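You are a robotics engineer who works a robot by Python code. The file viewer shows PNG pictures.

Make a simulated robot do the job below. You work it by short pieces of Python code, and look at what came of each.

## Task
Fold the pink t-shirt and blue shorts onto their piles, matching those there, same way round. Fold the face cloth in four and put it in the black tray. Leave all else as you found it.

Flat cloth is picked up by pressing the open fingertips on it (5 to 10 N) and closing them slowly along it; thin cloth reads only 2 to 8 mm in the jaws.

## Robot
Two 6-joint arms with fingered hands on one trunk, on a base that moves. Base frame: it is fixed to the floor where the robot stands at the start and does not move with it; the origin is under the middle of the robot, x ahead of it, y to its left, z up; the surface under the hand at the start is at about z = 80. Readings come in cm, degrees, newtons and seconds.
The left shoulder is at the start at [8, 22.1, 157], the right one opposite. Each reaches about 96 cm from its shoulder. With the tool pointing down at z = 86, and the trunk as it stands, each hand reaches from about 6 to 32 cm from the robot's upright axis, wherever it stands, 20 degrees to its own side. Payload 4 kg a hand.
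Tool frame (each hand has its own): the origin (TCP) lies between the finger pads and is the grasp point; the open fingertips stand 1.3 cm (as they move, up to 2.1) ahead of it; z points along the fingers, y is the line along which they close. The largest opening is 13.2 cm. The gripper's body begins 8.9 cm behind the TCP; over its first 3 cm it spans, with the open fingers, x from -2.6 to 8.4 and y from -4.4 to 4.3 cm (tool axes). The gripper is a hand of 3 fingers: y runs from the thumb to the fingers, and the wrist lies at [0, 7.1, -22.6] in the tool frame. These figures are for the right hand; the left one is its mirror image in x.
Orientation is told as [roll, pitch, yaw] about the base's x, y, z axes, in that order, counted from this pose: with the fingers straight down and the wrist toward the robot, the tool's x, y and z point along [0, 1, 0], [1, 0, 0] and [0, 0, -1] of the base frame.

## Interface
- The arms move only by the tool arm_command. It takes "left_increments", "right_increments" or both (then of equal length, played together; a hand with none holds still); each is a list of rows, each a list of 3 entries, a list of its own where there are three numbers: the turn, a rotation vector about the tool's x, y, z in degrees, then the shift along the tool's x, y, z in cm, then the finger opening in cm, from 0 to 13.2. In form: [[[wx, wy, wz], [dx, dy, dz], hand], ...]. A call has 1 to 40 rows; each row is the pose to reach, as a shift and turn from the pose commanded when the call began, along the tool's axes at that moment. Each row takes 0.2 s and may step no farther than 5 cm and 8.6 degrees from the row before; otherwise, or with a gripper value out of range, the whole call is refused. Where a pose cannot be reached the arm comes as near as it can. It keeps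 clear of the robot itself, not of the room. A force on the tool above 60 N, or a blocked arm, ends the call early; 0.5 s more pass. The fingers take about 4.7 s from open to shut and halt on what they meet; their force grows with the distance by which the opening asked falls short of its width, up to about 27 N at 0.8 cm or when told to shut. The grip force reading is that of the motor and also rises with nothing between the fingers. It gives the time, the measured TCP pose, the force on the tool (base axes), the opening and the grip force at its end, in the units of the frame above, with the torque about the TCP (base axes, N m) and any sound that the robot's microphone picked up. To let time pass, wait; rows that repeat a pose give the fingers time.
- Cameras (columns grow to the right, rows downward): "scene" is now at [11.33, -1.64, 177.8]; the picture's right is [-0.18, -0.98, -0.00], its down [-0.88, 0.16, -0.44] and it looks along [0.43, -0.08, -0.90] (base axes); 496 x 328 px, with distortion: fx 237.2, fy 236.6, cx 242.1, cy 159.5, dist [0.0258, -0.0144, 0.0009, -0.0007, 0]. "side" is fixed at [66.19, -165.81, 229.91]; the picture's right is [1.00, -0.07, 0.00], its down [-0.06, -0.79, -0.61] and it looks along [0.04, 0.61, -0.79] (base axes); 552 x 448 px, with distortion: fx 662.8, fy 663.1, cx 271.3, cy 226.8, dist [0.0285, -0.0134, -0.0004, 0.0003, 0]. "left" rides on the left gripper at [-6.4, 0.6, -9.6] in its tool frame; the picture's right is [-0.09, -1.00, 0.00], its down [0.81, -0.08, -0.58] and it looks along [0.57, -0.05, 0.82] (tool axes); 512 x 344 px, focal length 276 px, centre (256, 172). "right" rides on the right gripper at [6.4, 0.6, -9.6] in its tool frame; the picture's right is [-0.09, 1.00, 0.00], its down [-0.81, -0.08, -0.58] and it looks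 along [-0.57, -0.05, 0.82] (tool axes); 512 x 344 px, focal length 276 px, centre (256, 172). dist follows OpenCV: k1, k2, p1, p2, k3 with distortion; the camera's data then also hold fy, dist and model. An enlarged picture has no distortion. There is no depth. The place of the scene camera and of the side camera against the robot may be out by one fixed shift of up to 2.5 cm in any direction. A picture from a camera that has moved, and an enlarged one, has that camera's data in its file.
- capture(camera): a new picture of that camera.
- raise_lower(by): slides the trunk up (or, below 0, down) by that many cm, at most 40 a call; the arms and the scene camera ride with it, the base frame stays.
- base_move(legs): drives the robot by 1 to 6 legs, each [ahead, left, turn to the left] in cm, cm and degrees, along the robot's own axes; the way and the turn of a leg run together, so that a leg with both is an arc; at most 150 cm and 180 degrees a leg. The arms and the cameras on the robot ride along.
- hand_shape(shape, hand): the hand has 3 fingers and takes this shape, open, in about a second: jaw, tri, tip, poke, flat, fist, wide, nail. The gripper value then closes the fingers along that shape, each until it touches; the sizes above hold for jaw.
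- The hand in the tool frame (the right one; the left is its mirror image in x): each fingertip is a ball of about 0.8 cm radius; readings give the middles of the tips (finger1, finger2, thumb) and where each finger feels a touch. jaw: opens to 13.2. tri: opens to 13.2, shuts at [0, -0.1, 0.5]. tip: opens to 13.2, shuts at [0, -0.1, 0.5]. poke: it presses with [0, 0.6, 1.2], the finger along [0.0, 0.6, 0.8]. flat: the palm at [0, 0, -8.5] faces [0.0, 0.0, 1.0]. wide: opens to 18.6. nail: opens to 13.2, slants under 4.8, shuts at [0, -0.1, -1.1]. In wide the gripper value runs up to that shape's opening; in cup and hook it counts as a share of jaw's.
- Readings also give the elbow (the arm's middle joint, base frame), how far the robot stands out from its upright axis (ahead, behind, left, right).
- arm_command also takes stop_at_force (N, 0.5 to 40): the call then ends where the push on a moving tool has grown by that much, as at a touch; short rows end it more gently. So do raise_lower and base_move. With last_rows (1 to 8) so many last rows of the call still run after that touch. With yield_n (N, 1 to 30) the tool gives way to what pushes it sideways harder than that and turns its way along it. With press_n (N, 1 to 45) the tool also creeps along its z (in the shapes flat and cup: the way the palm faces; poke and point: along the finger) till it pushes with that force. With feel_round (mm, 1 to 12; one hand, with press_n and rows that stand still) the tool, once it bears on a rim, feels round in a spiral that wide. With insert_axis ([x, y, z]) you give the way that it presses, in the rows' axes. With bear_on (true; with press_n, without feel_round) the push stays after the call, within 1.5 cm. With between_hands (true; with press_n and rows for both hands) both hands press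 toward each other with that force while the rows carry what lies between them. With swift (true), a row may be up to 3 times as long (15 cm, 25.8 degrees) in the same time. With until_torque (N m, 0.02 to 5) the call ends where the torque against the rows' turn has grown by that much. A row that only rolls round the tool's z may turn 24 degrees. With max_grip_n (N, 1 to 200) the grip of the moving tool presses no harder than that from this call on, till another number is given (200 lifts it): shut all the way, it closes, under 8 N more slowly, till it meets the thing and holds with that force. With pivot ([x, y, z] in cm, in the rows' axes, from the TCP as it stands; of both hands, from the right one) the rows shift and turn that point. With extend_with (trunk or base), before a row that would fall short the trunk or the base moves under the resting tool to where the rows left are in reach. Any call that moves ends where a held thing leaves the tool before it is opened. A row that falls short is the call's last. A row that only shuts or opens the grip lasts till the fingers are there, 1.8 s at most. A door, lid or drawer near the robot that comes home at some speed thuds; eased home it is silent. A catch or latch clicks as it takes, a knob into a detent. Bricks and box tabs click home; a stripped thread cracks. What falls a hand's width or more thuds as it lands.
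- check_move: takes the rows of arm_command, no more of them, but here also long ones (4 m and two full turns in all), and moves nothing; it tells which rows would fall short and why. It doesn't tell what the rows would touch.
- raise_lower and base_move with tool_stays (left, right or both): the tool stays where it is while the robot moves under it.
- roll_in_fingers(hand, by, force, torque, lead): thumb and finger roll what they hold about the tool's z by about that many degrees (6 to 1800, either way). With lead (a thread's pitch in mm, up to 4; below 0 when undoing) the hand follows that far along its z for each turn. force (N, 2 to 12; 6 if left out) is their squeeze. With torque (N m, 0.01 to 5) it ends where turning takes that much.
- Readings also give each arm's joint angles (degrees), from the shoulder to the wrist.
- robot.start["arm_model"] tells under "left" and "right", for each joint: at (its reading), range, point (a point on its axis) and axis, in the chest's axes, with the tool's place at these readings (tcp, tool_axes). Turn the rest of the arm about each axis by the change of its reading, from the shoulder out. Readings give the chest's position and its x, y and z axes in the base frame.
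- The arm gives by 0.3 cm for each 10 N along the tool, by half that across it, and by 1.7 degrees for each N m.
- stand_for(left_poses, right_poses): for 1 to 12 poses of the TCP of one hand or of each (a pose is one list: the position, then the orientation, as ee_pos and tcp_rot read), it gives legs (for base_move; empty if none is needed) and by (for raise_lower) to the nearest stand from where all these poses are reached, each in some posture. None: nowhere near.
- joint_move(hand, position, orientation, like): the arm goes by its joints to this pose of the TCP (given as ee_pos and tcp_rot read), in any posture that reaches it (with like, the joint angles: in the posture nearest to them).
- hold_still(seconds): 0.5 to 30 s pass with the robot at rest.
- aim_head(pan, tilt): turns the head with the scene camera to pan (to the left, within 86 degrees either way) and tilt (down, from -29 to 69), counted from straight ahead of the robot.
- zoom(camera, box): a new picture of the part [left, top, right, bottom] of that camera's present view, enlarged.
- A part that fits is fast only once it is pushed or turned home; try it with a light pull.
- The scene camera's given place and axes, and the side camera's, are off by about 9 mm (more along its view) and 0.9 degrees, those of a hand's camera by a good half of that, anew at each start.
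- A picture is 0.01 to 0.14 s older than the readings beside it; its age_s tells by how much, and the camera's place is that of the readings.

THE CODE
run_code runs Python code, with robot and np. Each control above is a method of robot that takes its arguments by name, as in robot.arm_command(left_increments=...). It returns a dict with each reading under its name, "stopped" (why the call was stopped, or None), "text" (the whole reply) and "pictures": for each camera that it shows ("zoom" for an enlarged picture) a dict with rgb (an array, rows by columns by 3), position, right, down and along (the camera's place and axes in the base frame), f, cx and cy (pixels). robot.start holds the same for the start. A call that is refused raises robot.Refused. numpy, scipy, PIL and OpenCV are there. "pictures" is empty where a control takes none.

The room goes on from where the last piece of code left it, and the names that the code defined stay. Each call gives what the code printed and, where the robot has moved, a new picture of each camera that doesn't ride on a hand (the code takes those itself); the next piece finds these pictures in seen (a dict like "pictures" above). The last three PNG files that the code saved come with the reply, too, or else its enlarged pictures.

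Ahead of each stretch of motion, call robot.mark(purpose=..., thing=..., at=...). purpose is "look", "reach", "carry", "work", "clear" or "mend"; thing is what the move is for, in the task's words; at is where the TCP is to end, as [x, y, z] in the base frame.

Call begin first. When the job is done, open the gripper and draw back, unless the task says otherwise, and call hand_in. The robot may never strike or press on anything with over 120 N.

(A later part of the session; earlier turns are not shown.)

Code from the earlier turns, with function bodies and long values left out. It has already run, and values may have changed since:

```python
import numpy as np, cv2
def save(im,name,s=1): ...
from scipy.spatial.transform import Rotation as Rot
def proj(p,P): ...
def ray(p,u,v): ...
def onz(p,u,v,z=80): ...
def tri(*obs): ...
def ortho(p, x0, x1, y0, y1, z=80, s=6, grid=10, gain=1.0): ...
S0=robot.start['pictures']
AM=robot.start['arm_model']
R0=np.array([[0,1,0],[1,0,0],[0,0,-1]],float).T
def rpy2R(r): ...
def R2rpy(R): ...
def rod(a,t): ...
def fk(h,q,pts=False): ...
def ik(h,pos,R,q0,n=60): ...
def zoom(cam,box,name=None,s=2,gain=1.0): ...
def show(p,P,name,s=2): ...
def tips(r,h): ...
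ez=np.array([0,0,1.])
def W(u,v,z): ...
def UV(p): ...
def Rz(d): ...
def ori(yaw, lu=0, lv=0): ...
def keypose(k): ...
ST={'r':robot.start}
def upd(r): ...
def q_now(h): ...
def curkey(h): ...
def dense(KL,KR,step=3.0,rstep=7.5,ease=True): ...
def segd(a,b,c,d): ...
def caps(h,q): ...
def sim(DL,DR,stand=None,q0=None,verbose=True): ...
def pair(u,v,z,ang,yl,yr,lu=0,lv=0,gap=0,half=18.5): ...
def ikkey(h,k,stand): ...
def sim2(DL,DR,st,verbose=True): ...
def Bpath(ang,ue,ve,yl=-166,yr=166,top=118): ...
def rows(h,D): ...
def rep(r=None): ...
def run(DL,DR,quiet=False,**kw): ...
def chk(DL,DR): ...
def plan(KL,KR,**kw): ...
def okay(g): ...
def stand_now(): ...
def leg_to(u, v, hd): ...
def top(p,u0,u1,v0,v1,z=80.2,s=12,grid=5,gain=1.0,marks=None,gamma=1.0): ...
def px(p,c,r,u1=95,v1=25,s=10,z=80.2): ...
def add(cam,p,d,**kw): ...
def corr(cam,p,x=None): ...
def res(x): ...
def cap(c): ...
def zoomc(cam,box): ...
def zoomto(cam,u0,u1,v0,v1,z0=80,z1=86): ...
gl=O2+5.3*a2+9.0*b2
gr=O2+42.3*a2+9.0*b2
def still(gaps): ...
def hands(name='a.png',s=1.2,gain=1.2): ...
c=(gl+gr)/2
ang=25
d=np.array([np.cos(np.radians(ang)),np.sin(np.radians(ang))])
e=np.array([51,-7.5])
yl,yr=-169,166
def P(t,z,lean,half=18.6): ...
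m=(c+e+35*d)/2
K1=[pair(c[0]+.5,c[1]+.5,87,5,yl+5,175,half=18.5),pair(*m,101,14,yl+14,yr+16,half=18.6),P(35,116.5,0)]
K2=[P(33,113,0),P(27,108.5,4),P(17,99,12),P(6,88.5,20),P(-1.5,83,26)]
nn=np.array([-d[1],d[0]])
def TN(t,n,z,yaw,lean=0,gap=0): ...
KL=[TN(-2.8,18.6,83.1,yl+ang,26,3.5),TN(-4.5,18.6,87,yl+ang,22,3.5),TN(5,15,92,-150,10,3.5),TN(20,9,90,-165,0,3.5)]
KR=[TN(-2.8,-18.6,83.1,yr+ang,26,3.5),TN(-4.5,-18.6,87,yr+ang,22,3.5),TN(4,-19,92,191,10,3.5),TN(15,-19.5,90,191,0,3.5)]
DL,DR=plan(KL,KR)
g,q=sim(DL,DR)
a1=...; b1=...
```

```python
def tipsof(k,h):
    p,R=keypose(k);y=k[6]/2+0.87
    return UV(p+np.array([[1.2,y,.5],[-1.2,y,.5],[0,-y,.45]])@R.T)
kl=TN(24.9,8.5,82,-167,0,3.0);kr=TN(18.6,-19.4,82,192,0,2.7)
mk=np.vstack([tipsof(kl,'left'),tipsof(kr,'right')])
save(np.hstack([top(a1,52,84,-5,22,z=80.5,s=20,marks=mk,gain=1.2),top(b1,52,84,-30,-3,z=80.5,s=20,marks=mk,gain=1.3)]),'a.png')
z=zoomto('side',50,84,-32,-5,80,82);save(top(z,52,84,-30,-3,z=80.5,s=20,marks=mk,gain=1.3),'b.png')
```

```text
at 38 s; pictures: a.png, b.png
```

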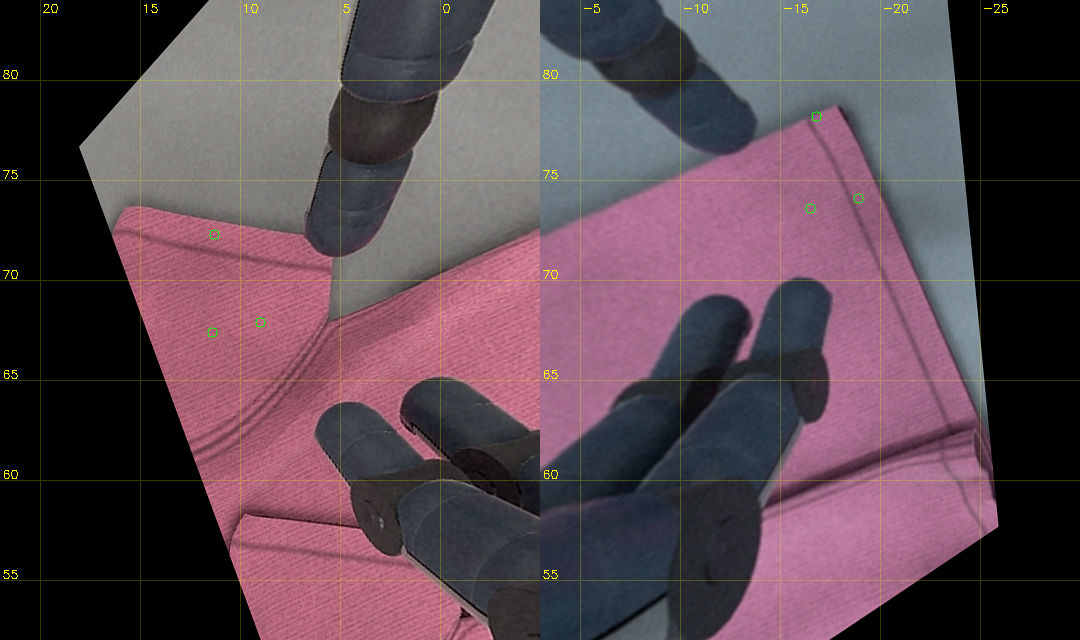

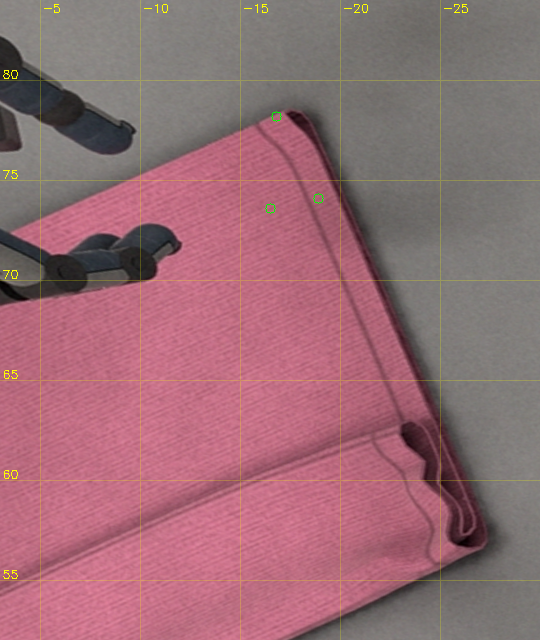

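```python
def pinch(gl_=None,gr_=None,sl=0,sr=0,n=8,F=7,wait=5,end=1.0):
    # s=+1: the two fingers stay put, s=-1: the thumb stays put
    a={}
    for h,g0,s in (('left',gl_,sl),('right',gr_,sr)):
        if g0 is None: continue
        gs=[g0]*wait+list(np.linspace(g0,0,n+1)[1:])+[0]
        a[h+'_increments']=[[[0,0,0],[0,float(s*(g0-max(g,end))/2),0],float(g)] for g in gs];ST[h+'_gap']=0
    r=upd(robot.arm_command(**a,press_n=F));rep();return r
kl=TN(24.8,8.5,82.1,-167,0,3.0);kr=TN(18.5,-18.7,82.1,192,0,2.7)
robot.mark(purpose='reach',thing='pink t-shirt',at=W(*kl[:3]).tolist())
DL,DR=plan([TN(24.3,8.5,85,-167,0,3.0),kl],[TN(18.1,-18.8,85,192,0,2.7),kr],step=2.5);g,q=sim(DL,DR)
if okay(g):
    run(DL,DR,quiet=True);pinch(3.0,2.7,1,1)
    hands('b.png')
    z=zoomto('side',50,90,-25,22,80,90);save(z['rgb'],'c.png',2)
```

```text
n 6 L err 0.0@3 mg 5 jump 6 | R err 0.0@5 mg 5 jump 5 | clear 11.9@4 [ -12.   17.   69.   -9.  -46. -166.] [  -8.   13.   74.  -10.  -48. -165.]
t 42.9 stopped: None
  left [  69.1   10.5   81.3 -166.8    0.2    0.3] gap 1.02 grip 27.0 F [1.1, 0.7, 7.5] q [ -12.   15.   70.  -10.  -46. -166.]
  right [ 74.8 -16.8  81.3 191.9  -0.1   0.2] gap 0.9 grip 27.0 F [0.2, -0.2, 7.1] q [  -8.   11.   75.  -10.  -48. -164.]
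at 43 s; pictures: scene, side, b.png, c.png
```

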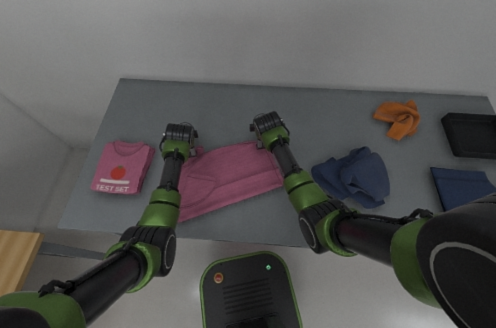

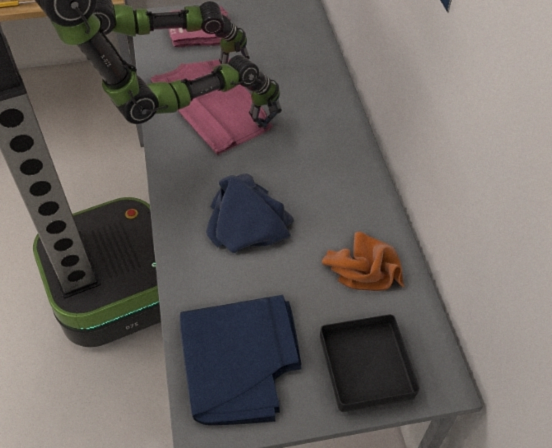

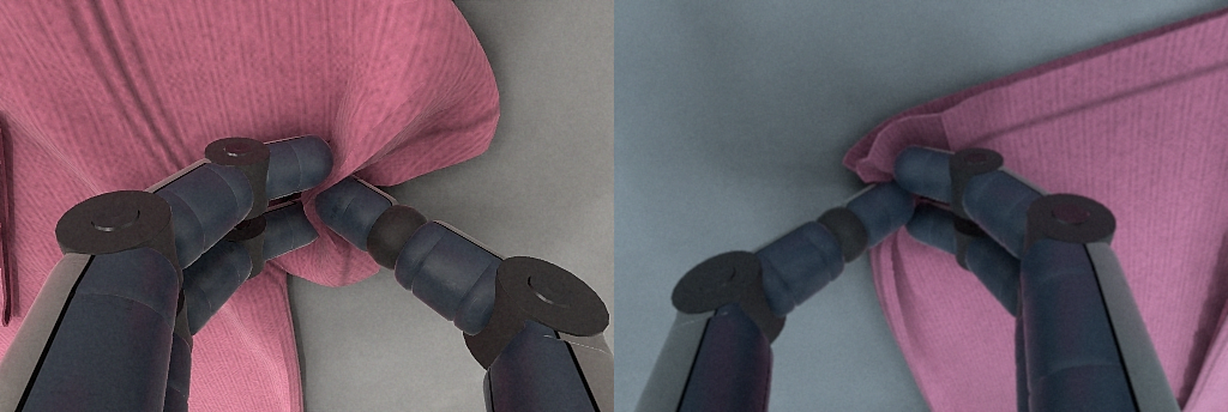

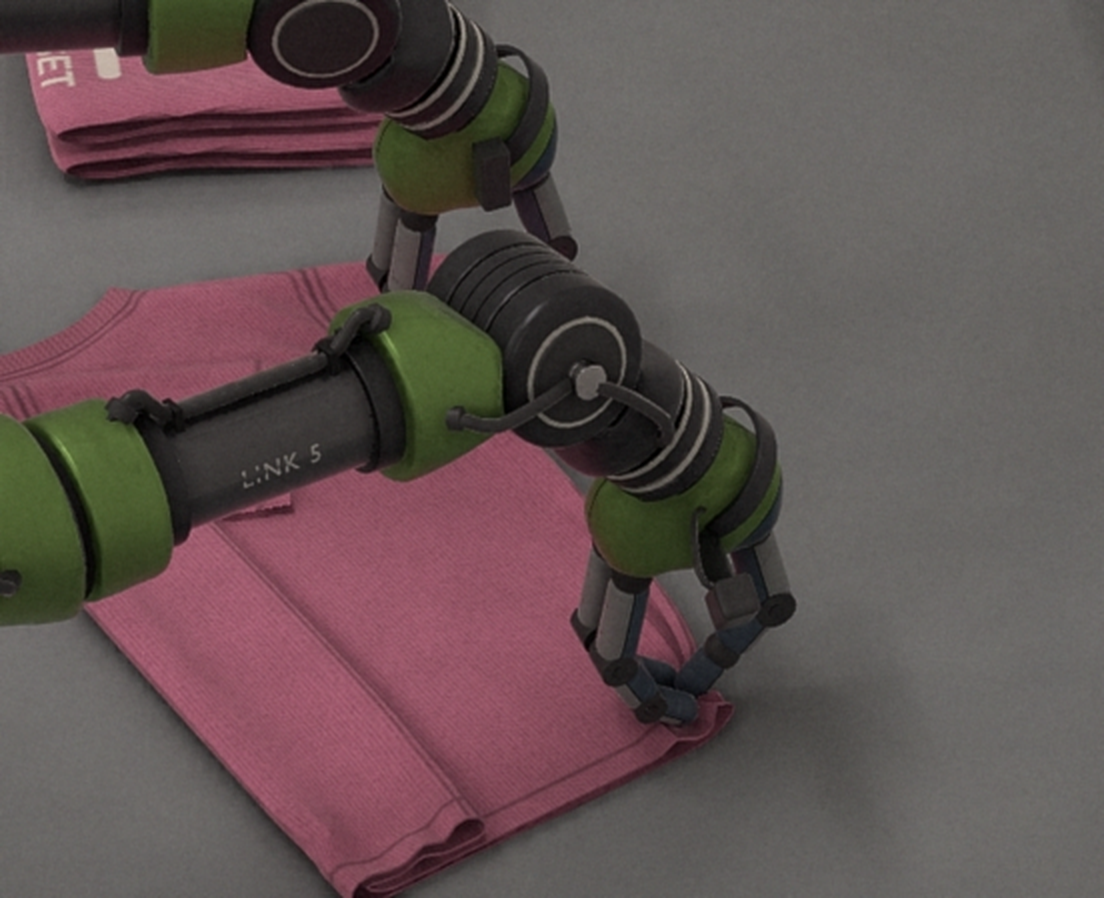

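```python
KL=[TN(22.5,8.5,85,-166,3),TN(18.5,8.5,88.2,-161,10),TN(14,8.5,89,-155,16),TN(9.3,8.5,87.2,-149,22),TN(6.0,8.5,83.8,-144,26)]
KR=[TN(17.4,-18.8,83.2,192,3),TN(16.1,-18.8,84.7,192,10),TN(14.4,-18.8,85.2,192,16),TN(12.7,-18.8,84.7,192,22),TN(11.4,-18.8,83.6,192,26)]
robot.mark(purpose='work',thing='pink t-shirt',at=W(*KL[-1][:3]).tolist())
DL,DR=plan(KL,KR,step=1.8,rstep=5);g,q=sim(DL,DR)
if okay(g):
    run(DL,DR)
    hands('b.png')
    z=zoomto('side',38,85,-30,22,80,86);save(z['rgb'],'c.png',2)
    z=zoomto('scene',35,85,-35,25,80,82);save(top(z,35,85,-35,25,z=80.7,s=14,gain=1.3,marks=[TN(t,n,0,0)[:2] for t in (-3.2,14) for n in range(-22,24,4)]),'a.png')
```

```text
n 16 L err 0.0@0 mg 7 jump 8 | R err 0.0@2 mg 7 jump 3 | clear 10.7@9 [-41. -16.  99. -66. -59. -92.] [  -7.  -12.   95.  -17.  -19. -155.]
t 47.2 stopped: None
  left [  52.6    2.8   83.4 -144.5   23.3   10.8] gap 1.02 grip 27.2 F [-0.1, -2.1, 0.8] q [-42. -17. 100. -66. -58. -91.]
  right [ 69.2 -19.7  83.3 192.3  23.4  10.9] gap 0.74 grip 26.6 F [0.4, 1.0, -0.4] q [  -7.  -12.   95.  -18.  -19. -154.]
at 47 s; pictures: scene, side, b.png, c.png, a.png
```

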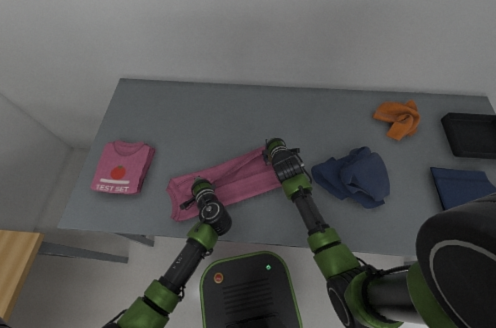

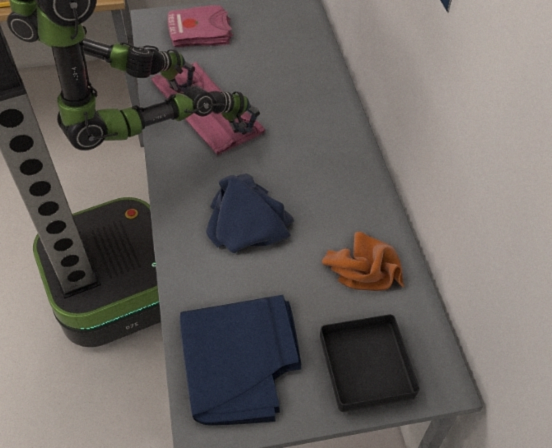

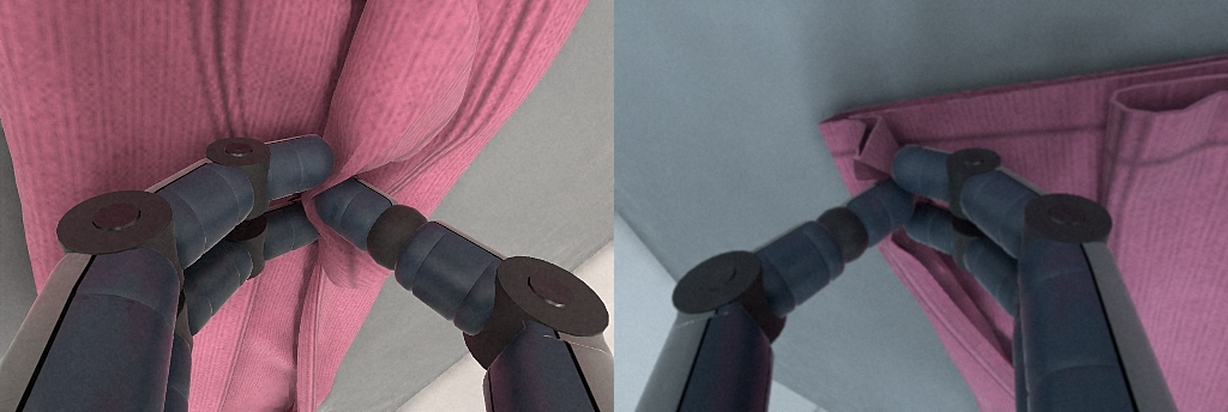

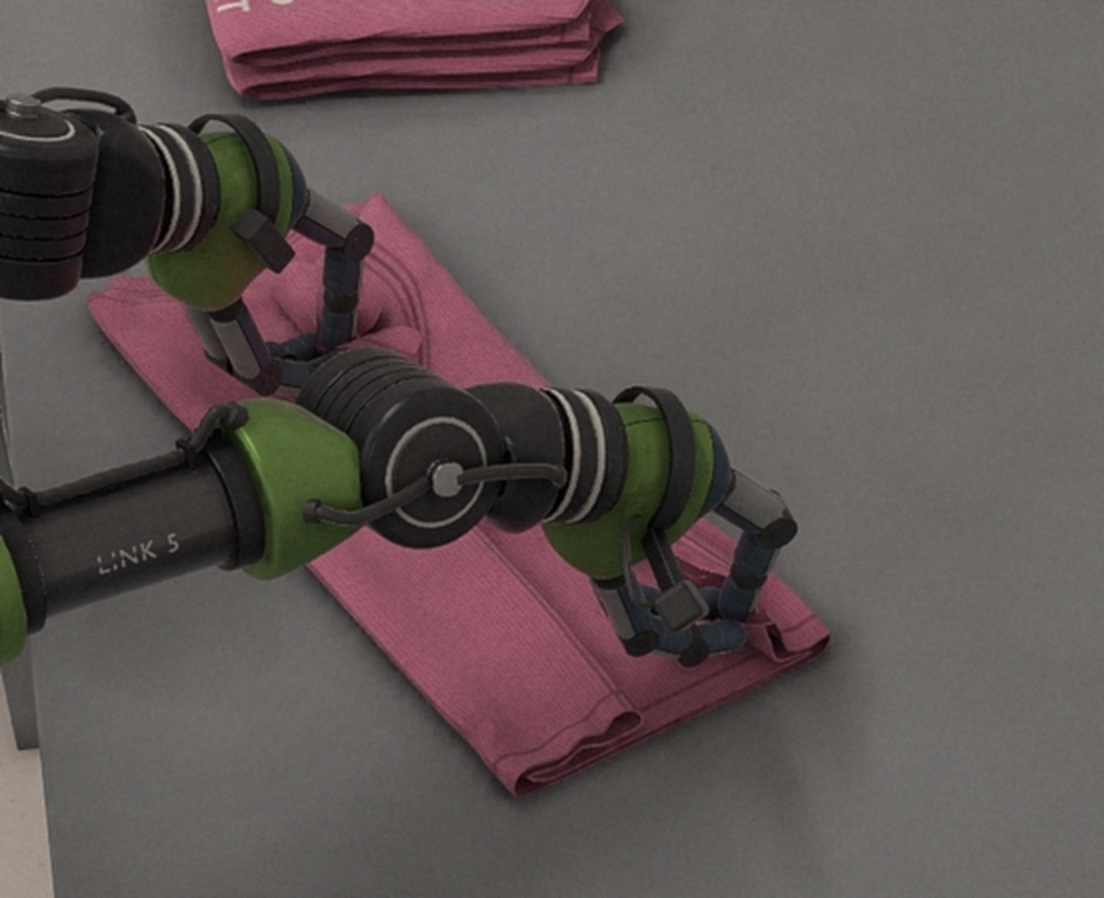

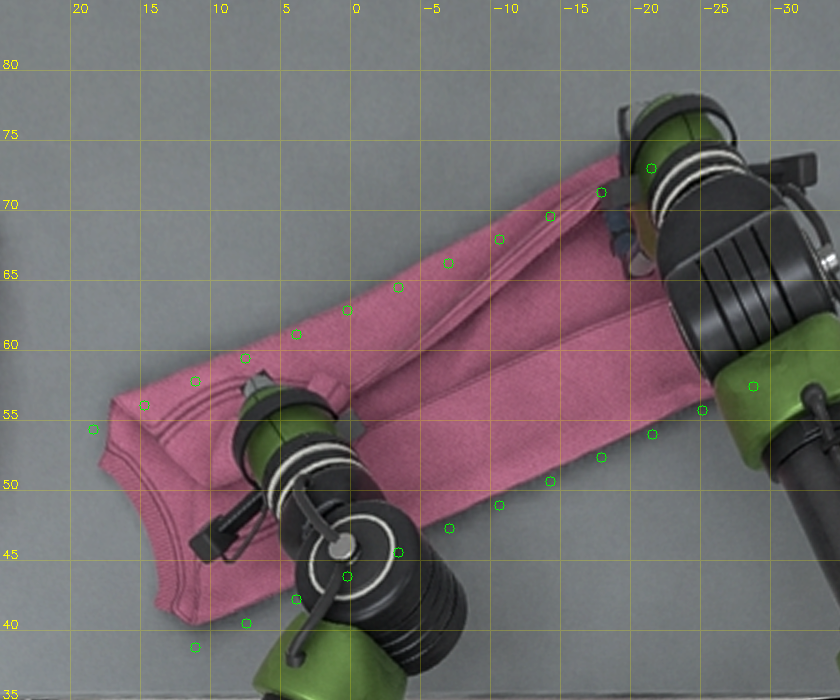

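```python
z=zoomto('side',62,77,-27,-17,80,85);save(np.clip(z['rgb']*1.5,0,255),'c.png',2)
z=zoomc('right',[140,70,340,220]);save(np.clip(z['rgb']*1.5,0,255),'b.png',2)
```

```text
at 47 s; pictures: c.png, b.png
```

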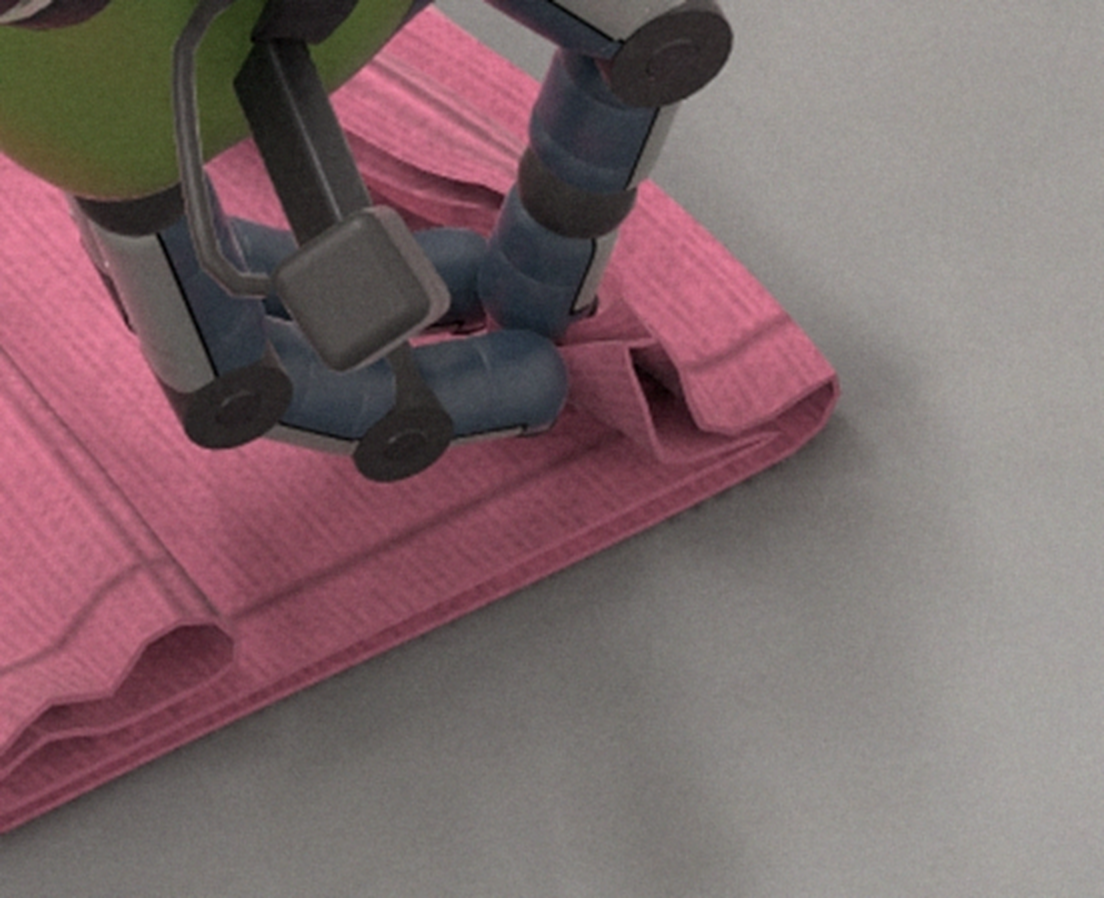

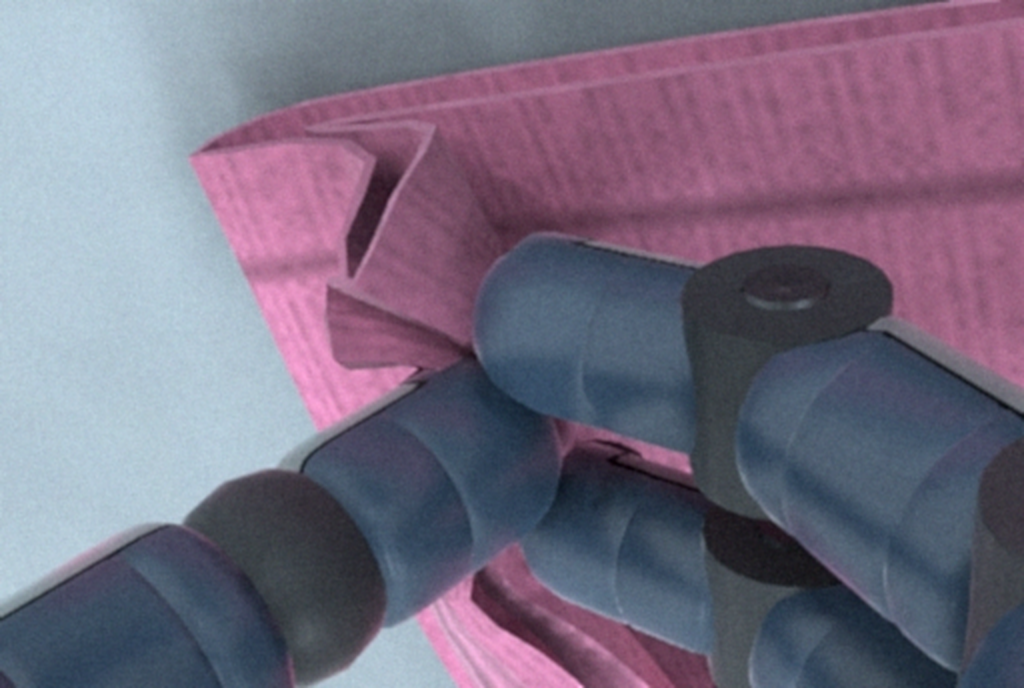

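```python
KL=[TN(5.3,8.5,83.5,-144,26),TN(3.3,8.5,83.5,-144,26,3.0),TN(0.5,8.5,85.5,-144,24,3.5),TN(0,12,93,-148,12,4.5)]
KR=[TN(8.4,-18.8,83.1,192,26),TN(6.6,-18.8,83.2,192,26,2.7),TN(3.8,-18.8,85.2,192,24,3.5),TN(3,-21,93,188,12,4.5)]
DL,DR=plan(KL,KR,step=2,rstep=5);g,q=sim(DL,DR)
if okay(g):
    run(DL,DR)
    a1,b1=hands('b.png')
    z=zoomto('side',38,85,-30,22,80,86);save(z['rgb'],'c.png',2)
    z=zoomto('scene',35,85,-35,25,80,82);save(top(z,35,85,-35,25,z=80.7,s=14,gain=1.3,marks=[TN(t,n,0,0)[:2] for t in (-2.5,15) for n in range(-22,24,4)]),'a.png')
```

```text
n 14 L err 0.0@6 mg 21 jump 8 | R err 0.0@0 mg 5 jump 8 | clear 10.9@7 [ -38.  -24.  126.  -42.  -71. -122.] [  -3.  -18.  122.   -7.  -53. -167.]
t 50.8 stopped: None
  left [  45.9    3.3   93.1 -148.    11.1    5. ] gap 4.45 grip 0.0 F [-0.1, -1.0, 0.3] q [ -38.  -24.  126.  -42.  -71. -121.]
  right [ 62.5 -25.3  93.1 188.3  10.9   5.1] gap 4.45 grip 0.0 F [0.6, 1.3, -0.1] q [  -3.  -18.  122.   -7.  -53. -167.]
at 51 s; pictures: scene, side, b.png, c.png, a.png
```

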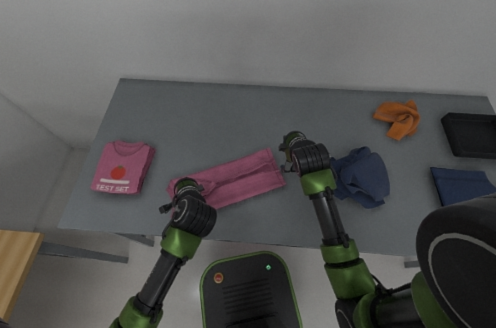

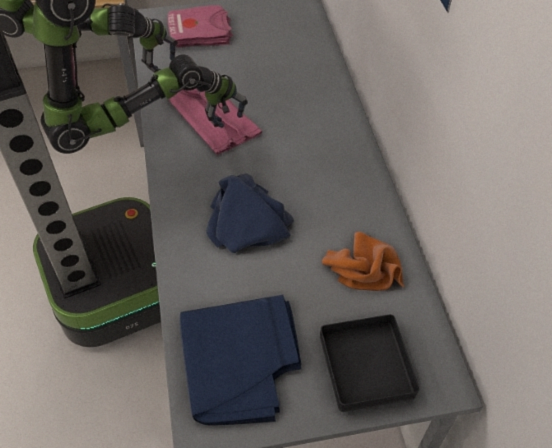

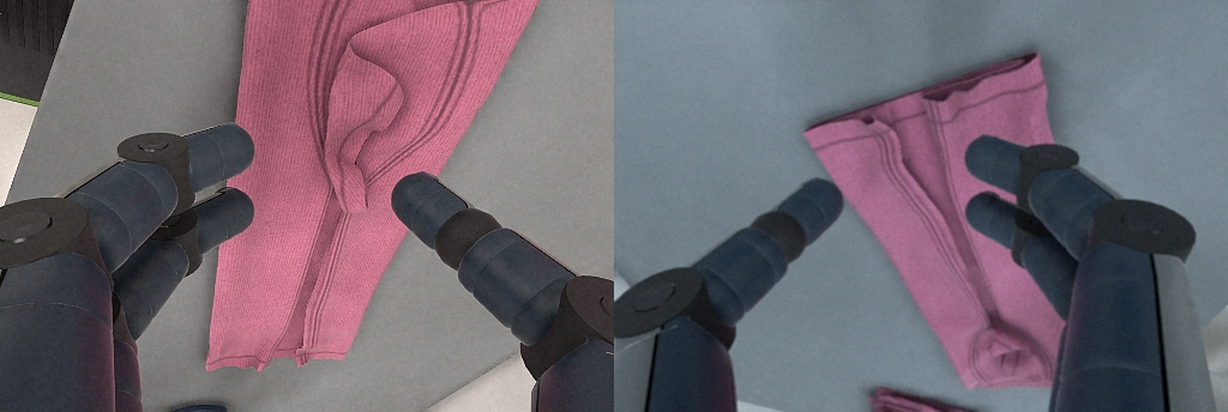

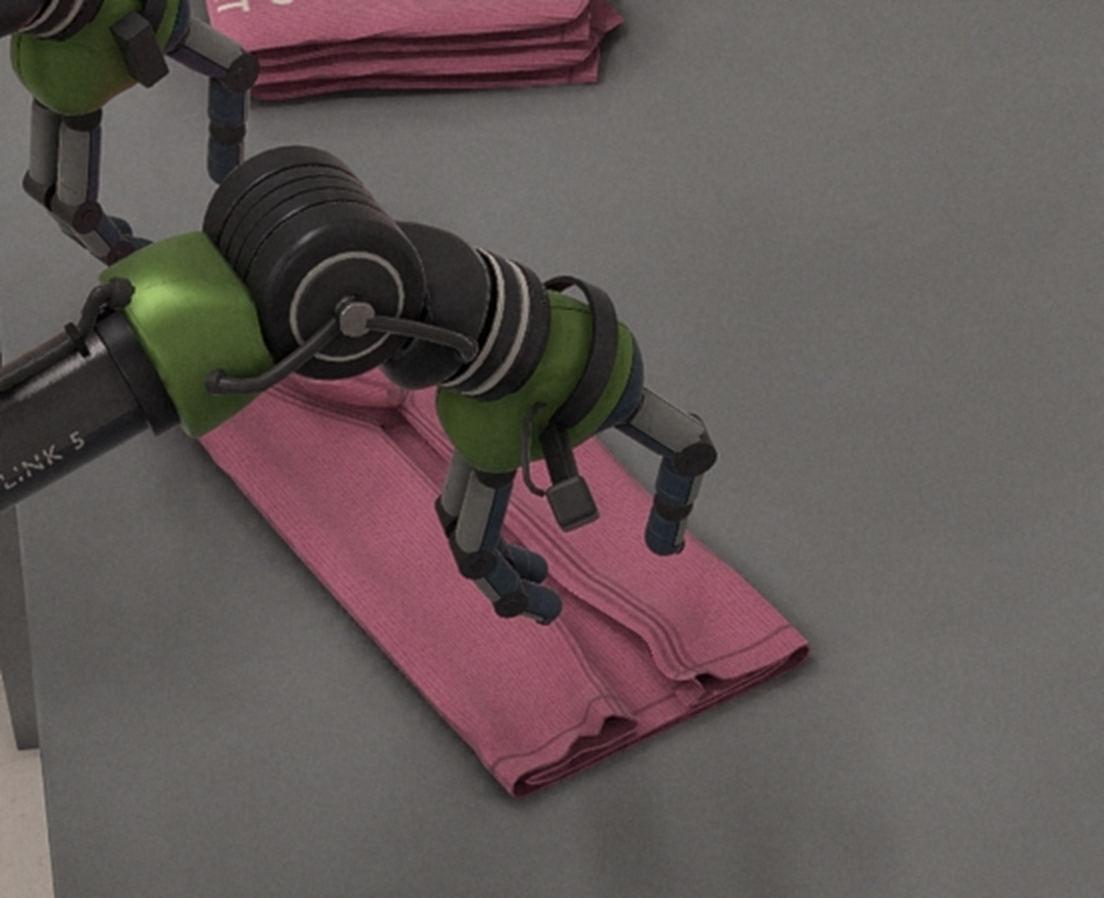

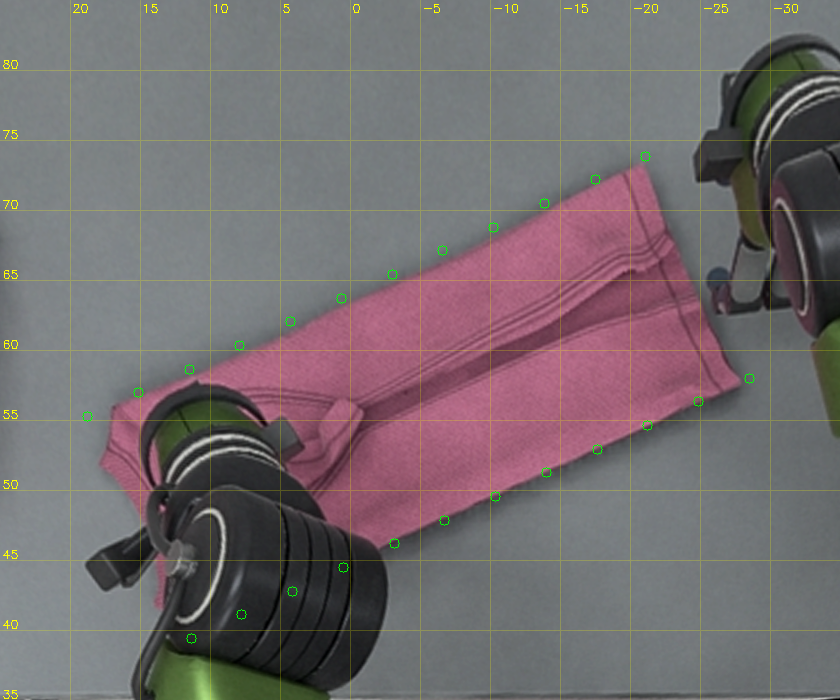

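```python
save(top(a1,36,64,-10,18,z=81.5,s=28,gain=1.2),'a.png')
z=zoomc('left',[200,0,440,200]);save(np.clip(z['rgb']*1.2,0,255),'b.png',2)
z=zoomc('right',[250,240,390,344]);save(np.clip(z['rgb']*1.5,0,255),'c.png',2)
```

```text
at 51 s; pictures: a.png, b.png, c.png
```

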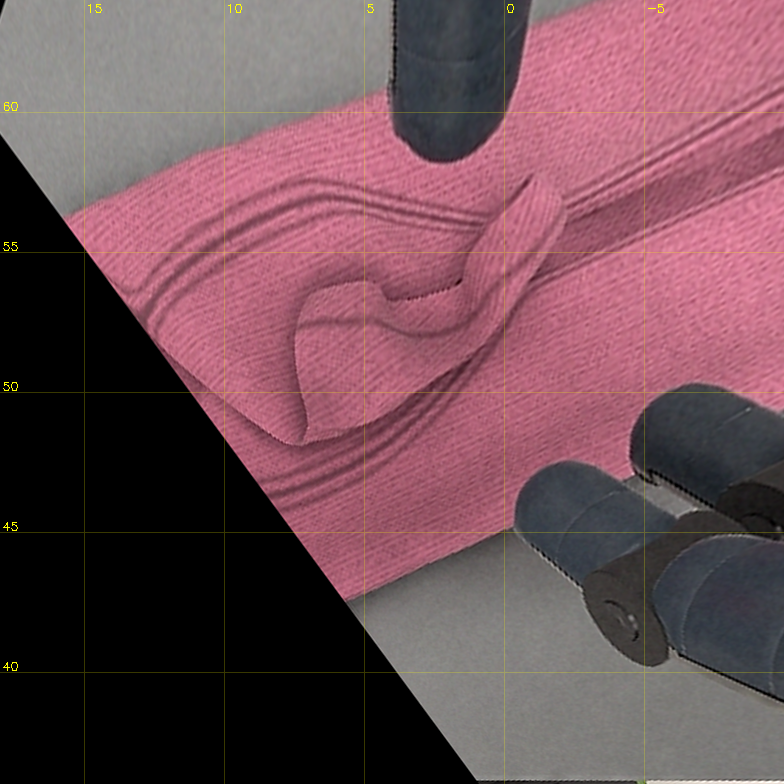

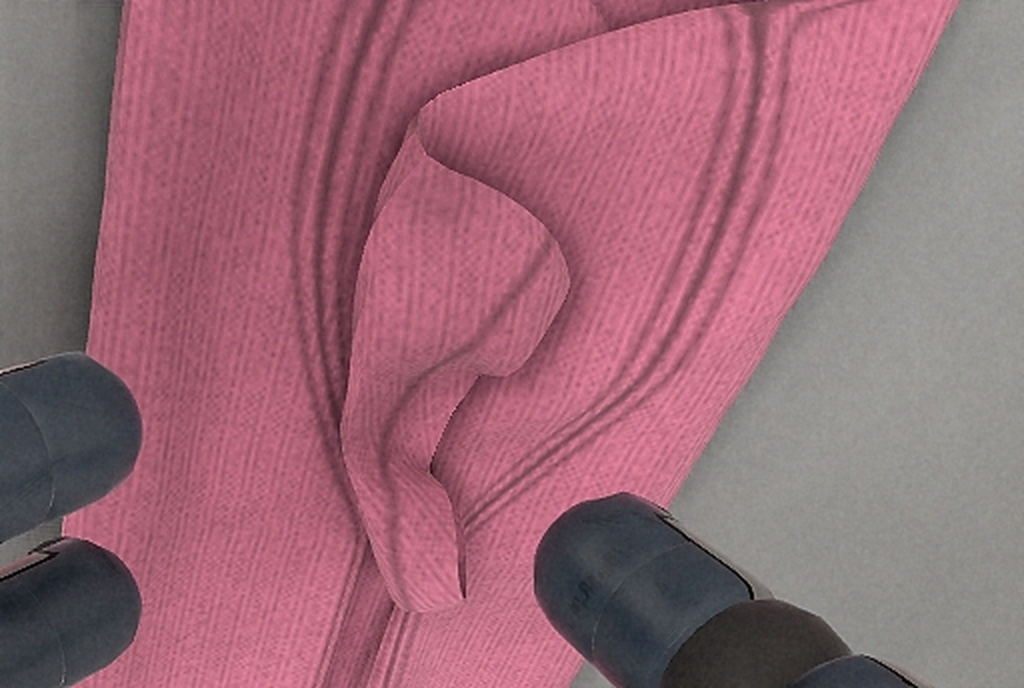

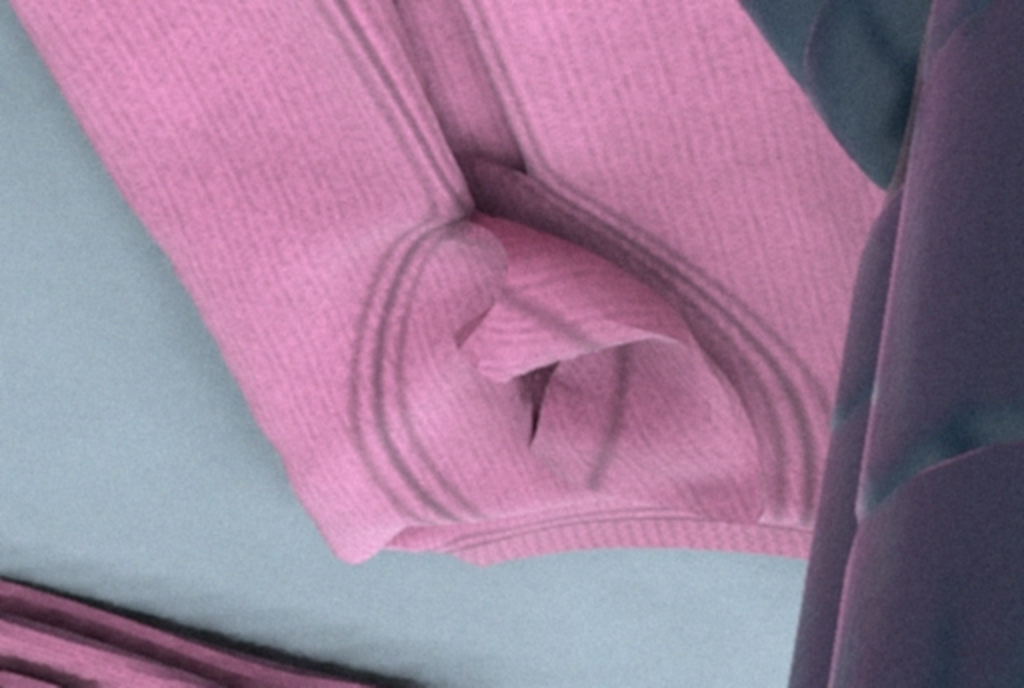

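```python
sc=cap('scene');sd=cap('side');s0=corr('scene',S0['scene']);d0=corr('side',S0['side'])
z=zoomc('scene',[0,170,200,328]);save(np.clip(z['rgb']*1.3,0,255),'a.png',2)
z2=zoomc('side',[40,0,200,160]);save(np.clip(z2['rgb']*1.3,0,255),'b.png',2)
print('leg foot',UV(onz(sd,143,146,0)),UV(onz(sc,152,243,0)),UV(onz(s0,153,251,0)))
print('bench corner',[UV(onz(sc,42,233,zz)) for zz in (70,75,80)])
print('table corners',UV(onz(sc,58,229,80)),UV(onz(sc,120,78,80)),UV(onz(sd,131,10,80)))
print('base',[UV(onz(sc,*uv,27)) for uv in ((243,251),(201,280),(289,280))],stand_now())
```

```text
leg foot [28.4 62.6 -0. ] [40.  47.6  0. ] [45.4 53.8  0. ]
bench corner [array([34.2, 65.5, 70. ]), array([33.7, 61.4, 75. ]), array([33.2, 57.4, 80. ])]
table corners [35.  52.4 80. ] [106.6  52.4  80. ] [35.7 53.6 80. ]
base [array([ 37.2, -13. ,  27. ]), array([21.4,  7.8, 27. ]), array([ 25., -38.,  27.])] [ 13.22 -17.11  15.3  145.96]
at 51 s; pictures: a.png, b.png
```

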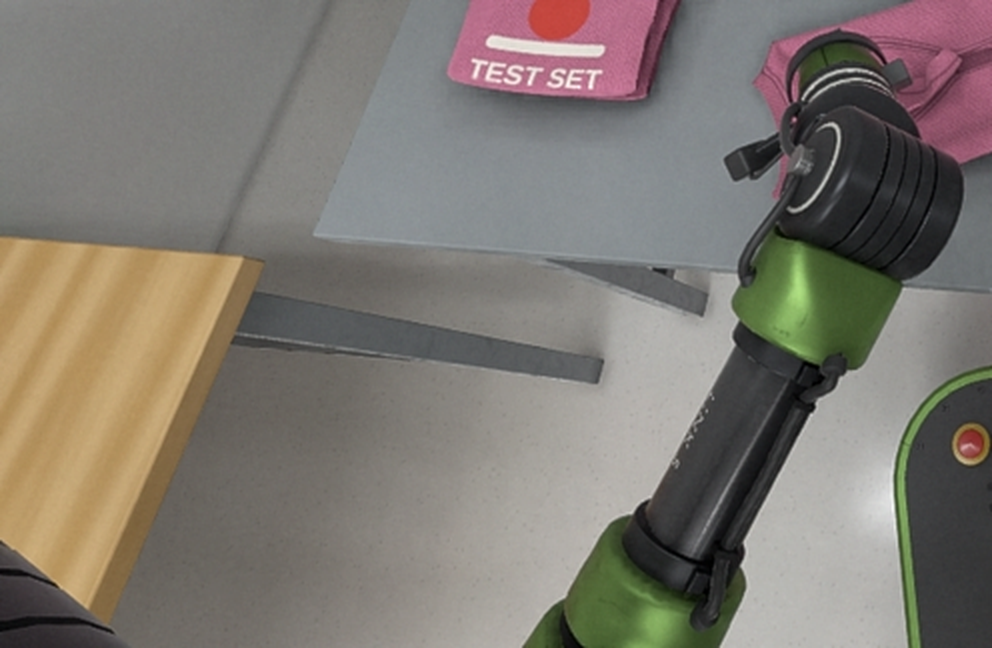

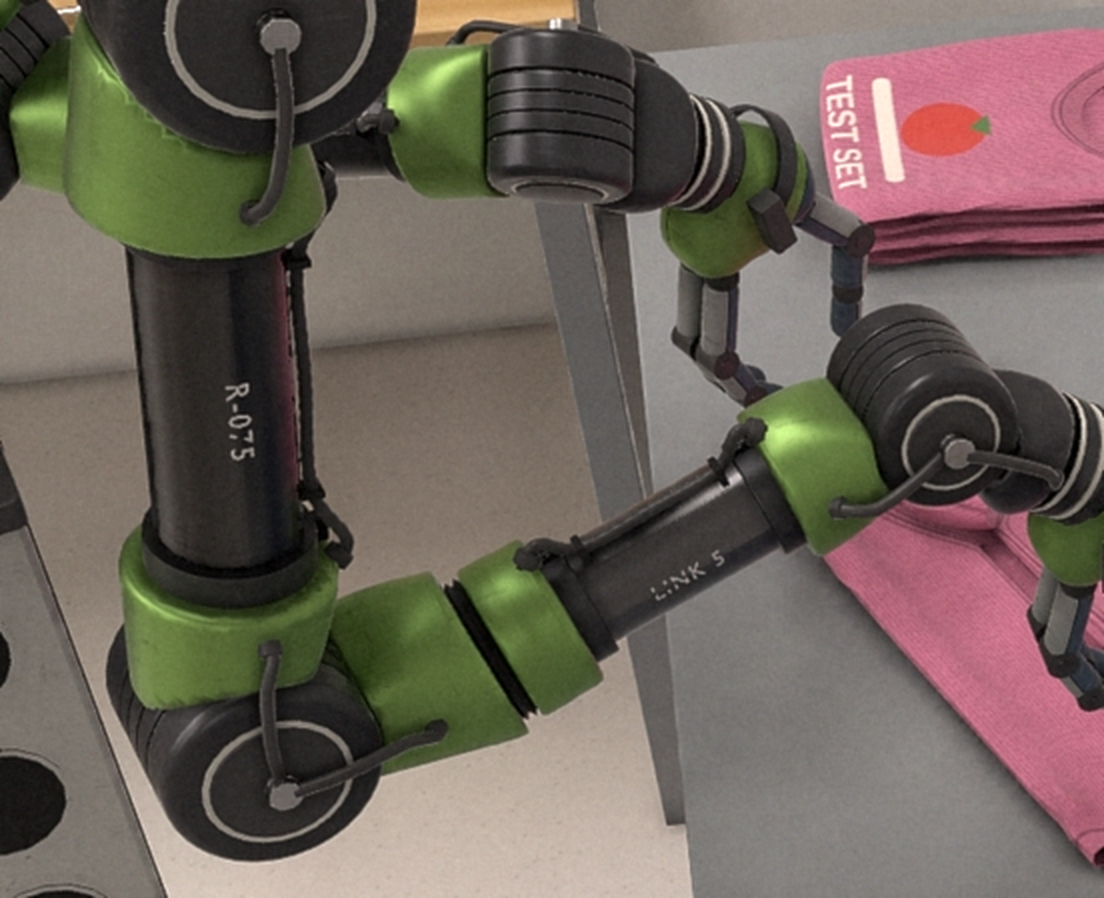

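```python
GEO={}
for h in ('left','right'):
    m=AM[h];Pp=np.array(m['point']);Rt=np.array(m['tool_axes']).T
    GEO[h]=dict(S=Pp[1],l1=np.linalg.norm(Pp[3]-Pp[1]),l2=np.linalg.norm(Pp[5]-Pp[3]),w=Rt.T@(Pp[5]-np.array(m['tcp'])),a7=-(Rt.T@np.array(m['axis'][6]))*(1 if h=='left' else -1))
def oris(K):
    K=np.asarray(K,float);z=np.zeros(len(K))
    return Rot.from_rotvec(np.radians(np.stack([K[:,5],-K[:,4],z],1))).as_matrix()@Rot.from_euler('z',K[:,3:4],degrees=True).as_matrix()@R0
def fast(h,K,st):
    # all in the table frame; returns margins and capsules
    K=np.asarray(K,float);G=GEO[h];R=oris(K);p=K[:,:3]
    S=np.array([st[0],st[1],st[3]])+Rz(st[2])@G['S'];Wp=p+R@G['w'];dv=Wp-S
    r=np.hypot(dv[:,0],dv[:,1]);az=np.arctan2(dv[:,1],dv[:,0]);D=np.linalg.norm(dv,axis=1);l1,l2=G['l1'],G['l2']
    Dc=np.clip(D,10,l1+l2-1e-3);el=np.arctan2(dv[:,2],r)
    q4=np.degrees(np.pi-np.arccos((l1*l1+l2*l2-Dc*Dc)/(2*l1*l2)));up=el-np.arccos((l1*l1+Dc*Dc-l2*l2)/(2*l1*Dc))
    hd=np.stack([np.cos(az),np.sin(az),0*az],1);E=S+l1*(hd*np.cos(up)[:,None]+ez*np.sin(up)[:,None])
    f=Wp-E;f/=np.linalg.norm(f,axis=1)[:,None];a7=R@G['a7'];a7/=np.linalg.norm(a7,axis=1)[:,None]
    q6=np.degrees(np.arccos((f*a7).sum(1).clip(-1,1)));ax=np.cross(f,a7);ax/=np.linalg.norm(ax,axis=1)[:,None]
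    lat=np.stack([-np.sin(az),np.cos(az),0*az],1)
    q5=np.degrees(np.arctan2((np.cross(lat,ax)*f).sum(1),(lat*ax).sum(1)))
    tx=R[:,:,0];q7=np.degrees(np.unwrap(np.arctan2((np.cross(ax,tx)*a7).sum(1),(ax*tx).sum(1))))
    q1=(np.degrees(az)-st[2]+180)%360-180;q2=np.degrees(up)+90
    mg=np.stack([107-abs(q1),q2+66,147-q4,(l1+l2-D)*4-3,115-q6,q6-8,172-abs(q7),164-abs(q5),(r-8)*3],1)
    sx=1 if h=='right' else -1;Tt=lambda v:p+R@np.array(v,float)
    cp=[(np.broadcast_to(S,E.shape),E,6.5),(E,Wp,5),(Wp-2*ax,Wp+2*ax,5.5),(Wp,Tt([0,0,-12]),4.7),(Tt([0,0,-11]),Tt([6.6*sx,.6,-10.3]),2),(Tt([0,4,-5]),Tt([0,1,0]),2.2),(Tt([0,-4,-5]),Tt([0,-1,0]),1.4)]
    return mg,cp,np.stack([q1,q2,q4,q5,q6,q7],1)
SS=np.linspace(0,1,7)[None,:,None]
def pts(cp): return np.concatenate([a[:,None]+SS*(b-a)[:,None] for a,b,r in cp],1),np.repeat([r for a,b,r in cp],7)
def score(KL,KR,st,detail=False):
    ml,cl,ql=fast('left',KL,st);mr,cr,qr=fast('right',KR,st);A,ra=pts(cl);B,rb=pts(cr)
    c=(np.linalg.norm(A[:,:,None]-B[:,None],axis=3)-ra[:,None]-rb[None]).min((1,2))
    if detail: print('L',ml.min(0).round(),'R',mr.min(0).round(),'clear',c.min().round(1),c.argmin());return ql,qr
    return min(ml.min(),mr.min(),3*c.min())
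print(fast('left',[curkey('left')],stand_now())[2],q_now('left'),fast('right',[curkey('right')],stand_now())[2],q_now('right'))
def key(uv,z,th,fw=0,sd=0,gap=0,ax=None):
    # th: direction from the fingers to the thumb (table degrees); fw: lean toward ax, sd: lean to the left of ax
    a=np.radians(th if ax is None else ax);l=fw*np.array([np.cos(a),np.sin(a)])+sd*np.array([-np.sin(a),np.cos(a)])
    return [uv[0],uv[1],z,th+180,l[0],l[1],gap]
def tn(t,n): return e+t*d+n*nn
def crossK(tl,tr,sl):
    prof=[(-17.3,81.5,0),(-12,88,4),(0,93,12),(10,89,20),(16,84,24)]
    return [key(tn(11.8,n),z,-65+tl,f,-sl,0,-65) for n,z,f in prof],[key(tn(.3,n),z,-65+tr,f,sl,0,-65) for n,z,f in prof]
def carryK(tl,tr,sl,hw=5.8):
    KL=[];KR=[]
    for c_,z,a,f in [(tn(6,2),81.5,-65,0),(tn(6,4),96,-65,0),((60,10),110,-45,0),((68,25),110,-15,0),((70,35.5),106,0,0),((59,35.5),95,0,12),((50.5,35.5),87.5,0,24)]:
        o=hw*np.array([-np.sin(np.radians(a)),np.cos(np.radians(a))])
        KL.append(key(np.array(c_)+o,z,a+tl,f,-sl,0,a));KR.append(key(np.array(c_)-o,z,a+tr,f,sl,0,a))
    return KL,KR
import itertools
out=[]
for u,v,hd,H in itertools.product((6,10,14,18),(5,10,15,20),(-35,-25,-15,-5),(138,143,148)):
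    st=(u,v,hd,H)
    s1=max((score(*crossK(tl,tr,5),st),tl,tr) for tl in (-20,-10) for tr in (0,15))
    s2=max((score(*carryK(tl,tr,5),st),tl,tr) for tl in (-20,-10) for tr in (0,15))
    out.append((min(s1[0],s2[0]),st,np.round(s1,1),np.round(s2,1)))
out.sort(key=lambda x:-x[0])
for o in out[:8]:print(o)
print(sorted(out,key=lambda x:-x[2][0])[:3]);print(sorted(out,key=lambda x:-x[3][0])[:3])
```

```text
[[-37.67 -17.63 113.61  43.65  65.83 117.47]] [ -38.2  -24.4  126.4  -42.3  -70.7 -121.3] [[   2.36  -11.81  109.52   -6.86   46.48 -166.94]] [  -2.9  -18.3  122.3   -6.7  -52.8 -167.3]
(np.float64(1.344420499965942), (14, 15, -15, 138), array([  3.7, -10. ,  15. ]), array([  1.3, -10. ,  15. ]))
(np.float64(-1.2691286860719106), (14, 10, -5, 138), array([ -1.3, -20. ,  15. ]), array([ -0.5, -10. ,  15. ]))
(np.float64(-1.921344888788724), (6, 15, -25, 138), array([ -1.9, -10. ,  15. ]), array([  5.3, -20. ,  15. ]))
(np.float64(-2.024681255316416), (18, 20, -15, 138), array([ -0.7, -10. ,  15. ]), array([ -2., -20.,  15.]))
(np.float64(-2.0511169741633495), (14, 20, -25, 138), array([  4.7, -10. ,  15. ]), array([ -2.1, -10. ,  15. ]))
(np.float64(-2.158544768527463), (10, 15, -25, 143), array([ -2.2, -10. ,  15. ]), array([ -1.8, -10. ,  15. ]))
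(np.float64(-2.5421976737540266), (18, 10, -5, 143), array([ -0.1, -10. ,  15. ]), array([ -2.5, -10. ,  15. ]))
(np.float64(-3.014071075645404), (18, 15, -5, 138), array([ -1.2, -10. ,  15. ]), array([ -3., -10.,  15.]))
[(np.float64(-19.126479724062015), (18, 20, -25, 138), array([ 12.4, -10. ,  15. ]), array([-19.1, -20. ,  15. ])), (np.float64(-25.916444651088113), (18, 20, -35, 143), array([ 11.6, -20. ,  15. ]), array([-25.9, -20. ,  15. ])), (np.float64(-25.916444651088113), (18, 20, -35, 138), array([ 11.1, -20. ,  15. ]), array([-25.9, -20. ,  15. ]))]
[(np.float64(-30.473805251784086), (14, 15, -5, 148), array([-30.5, -10. ,  15. ]), array([ 12.7, -20. ,  15. ])), (np.float64(-36.487365935164405), (6, 15, -15, 148), array([-36.5, -10. ,  15. ]), array([ 12.7, -20. ,  15. ])), (np.float64(-39.961033624732465), (10, 15, -5, 148), array([-40., -10.,  15.]), array([ 12.7, -20. ,  15. ]))]
at 51 s; pictures: none, as the robot has not moved
```

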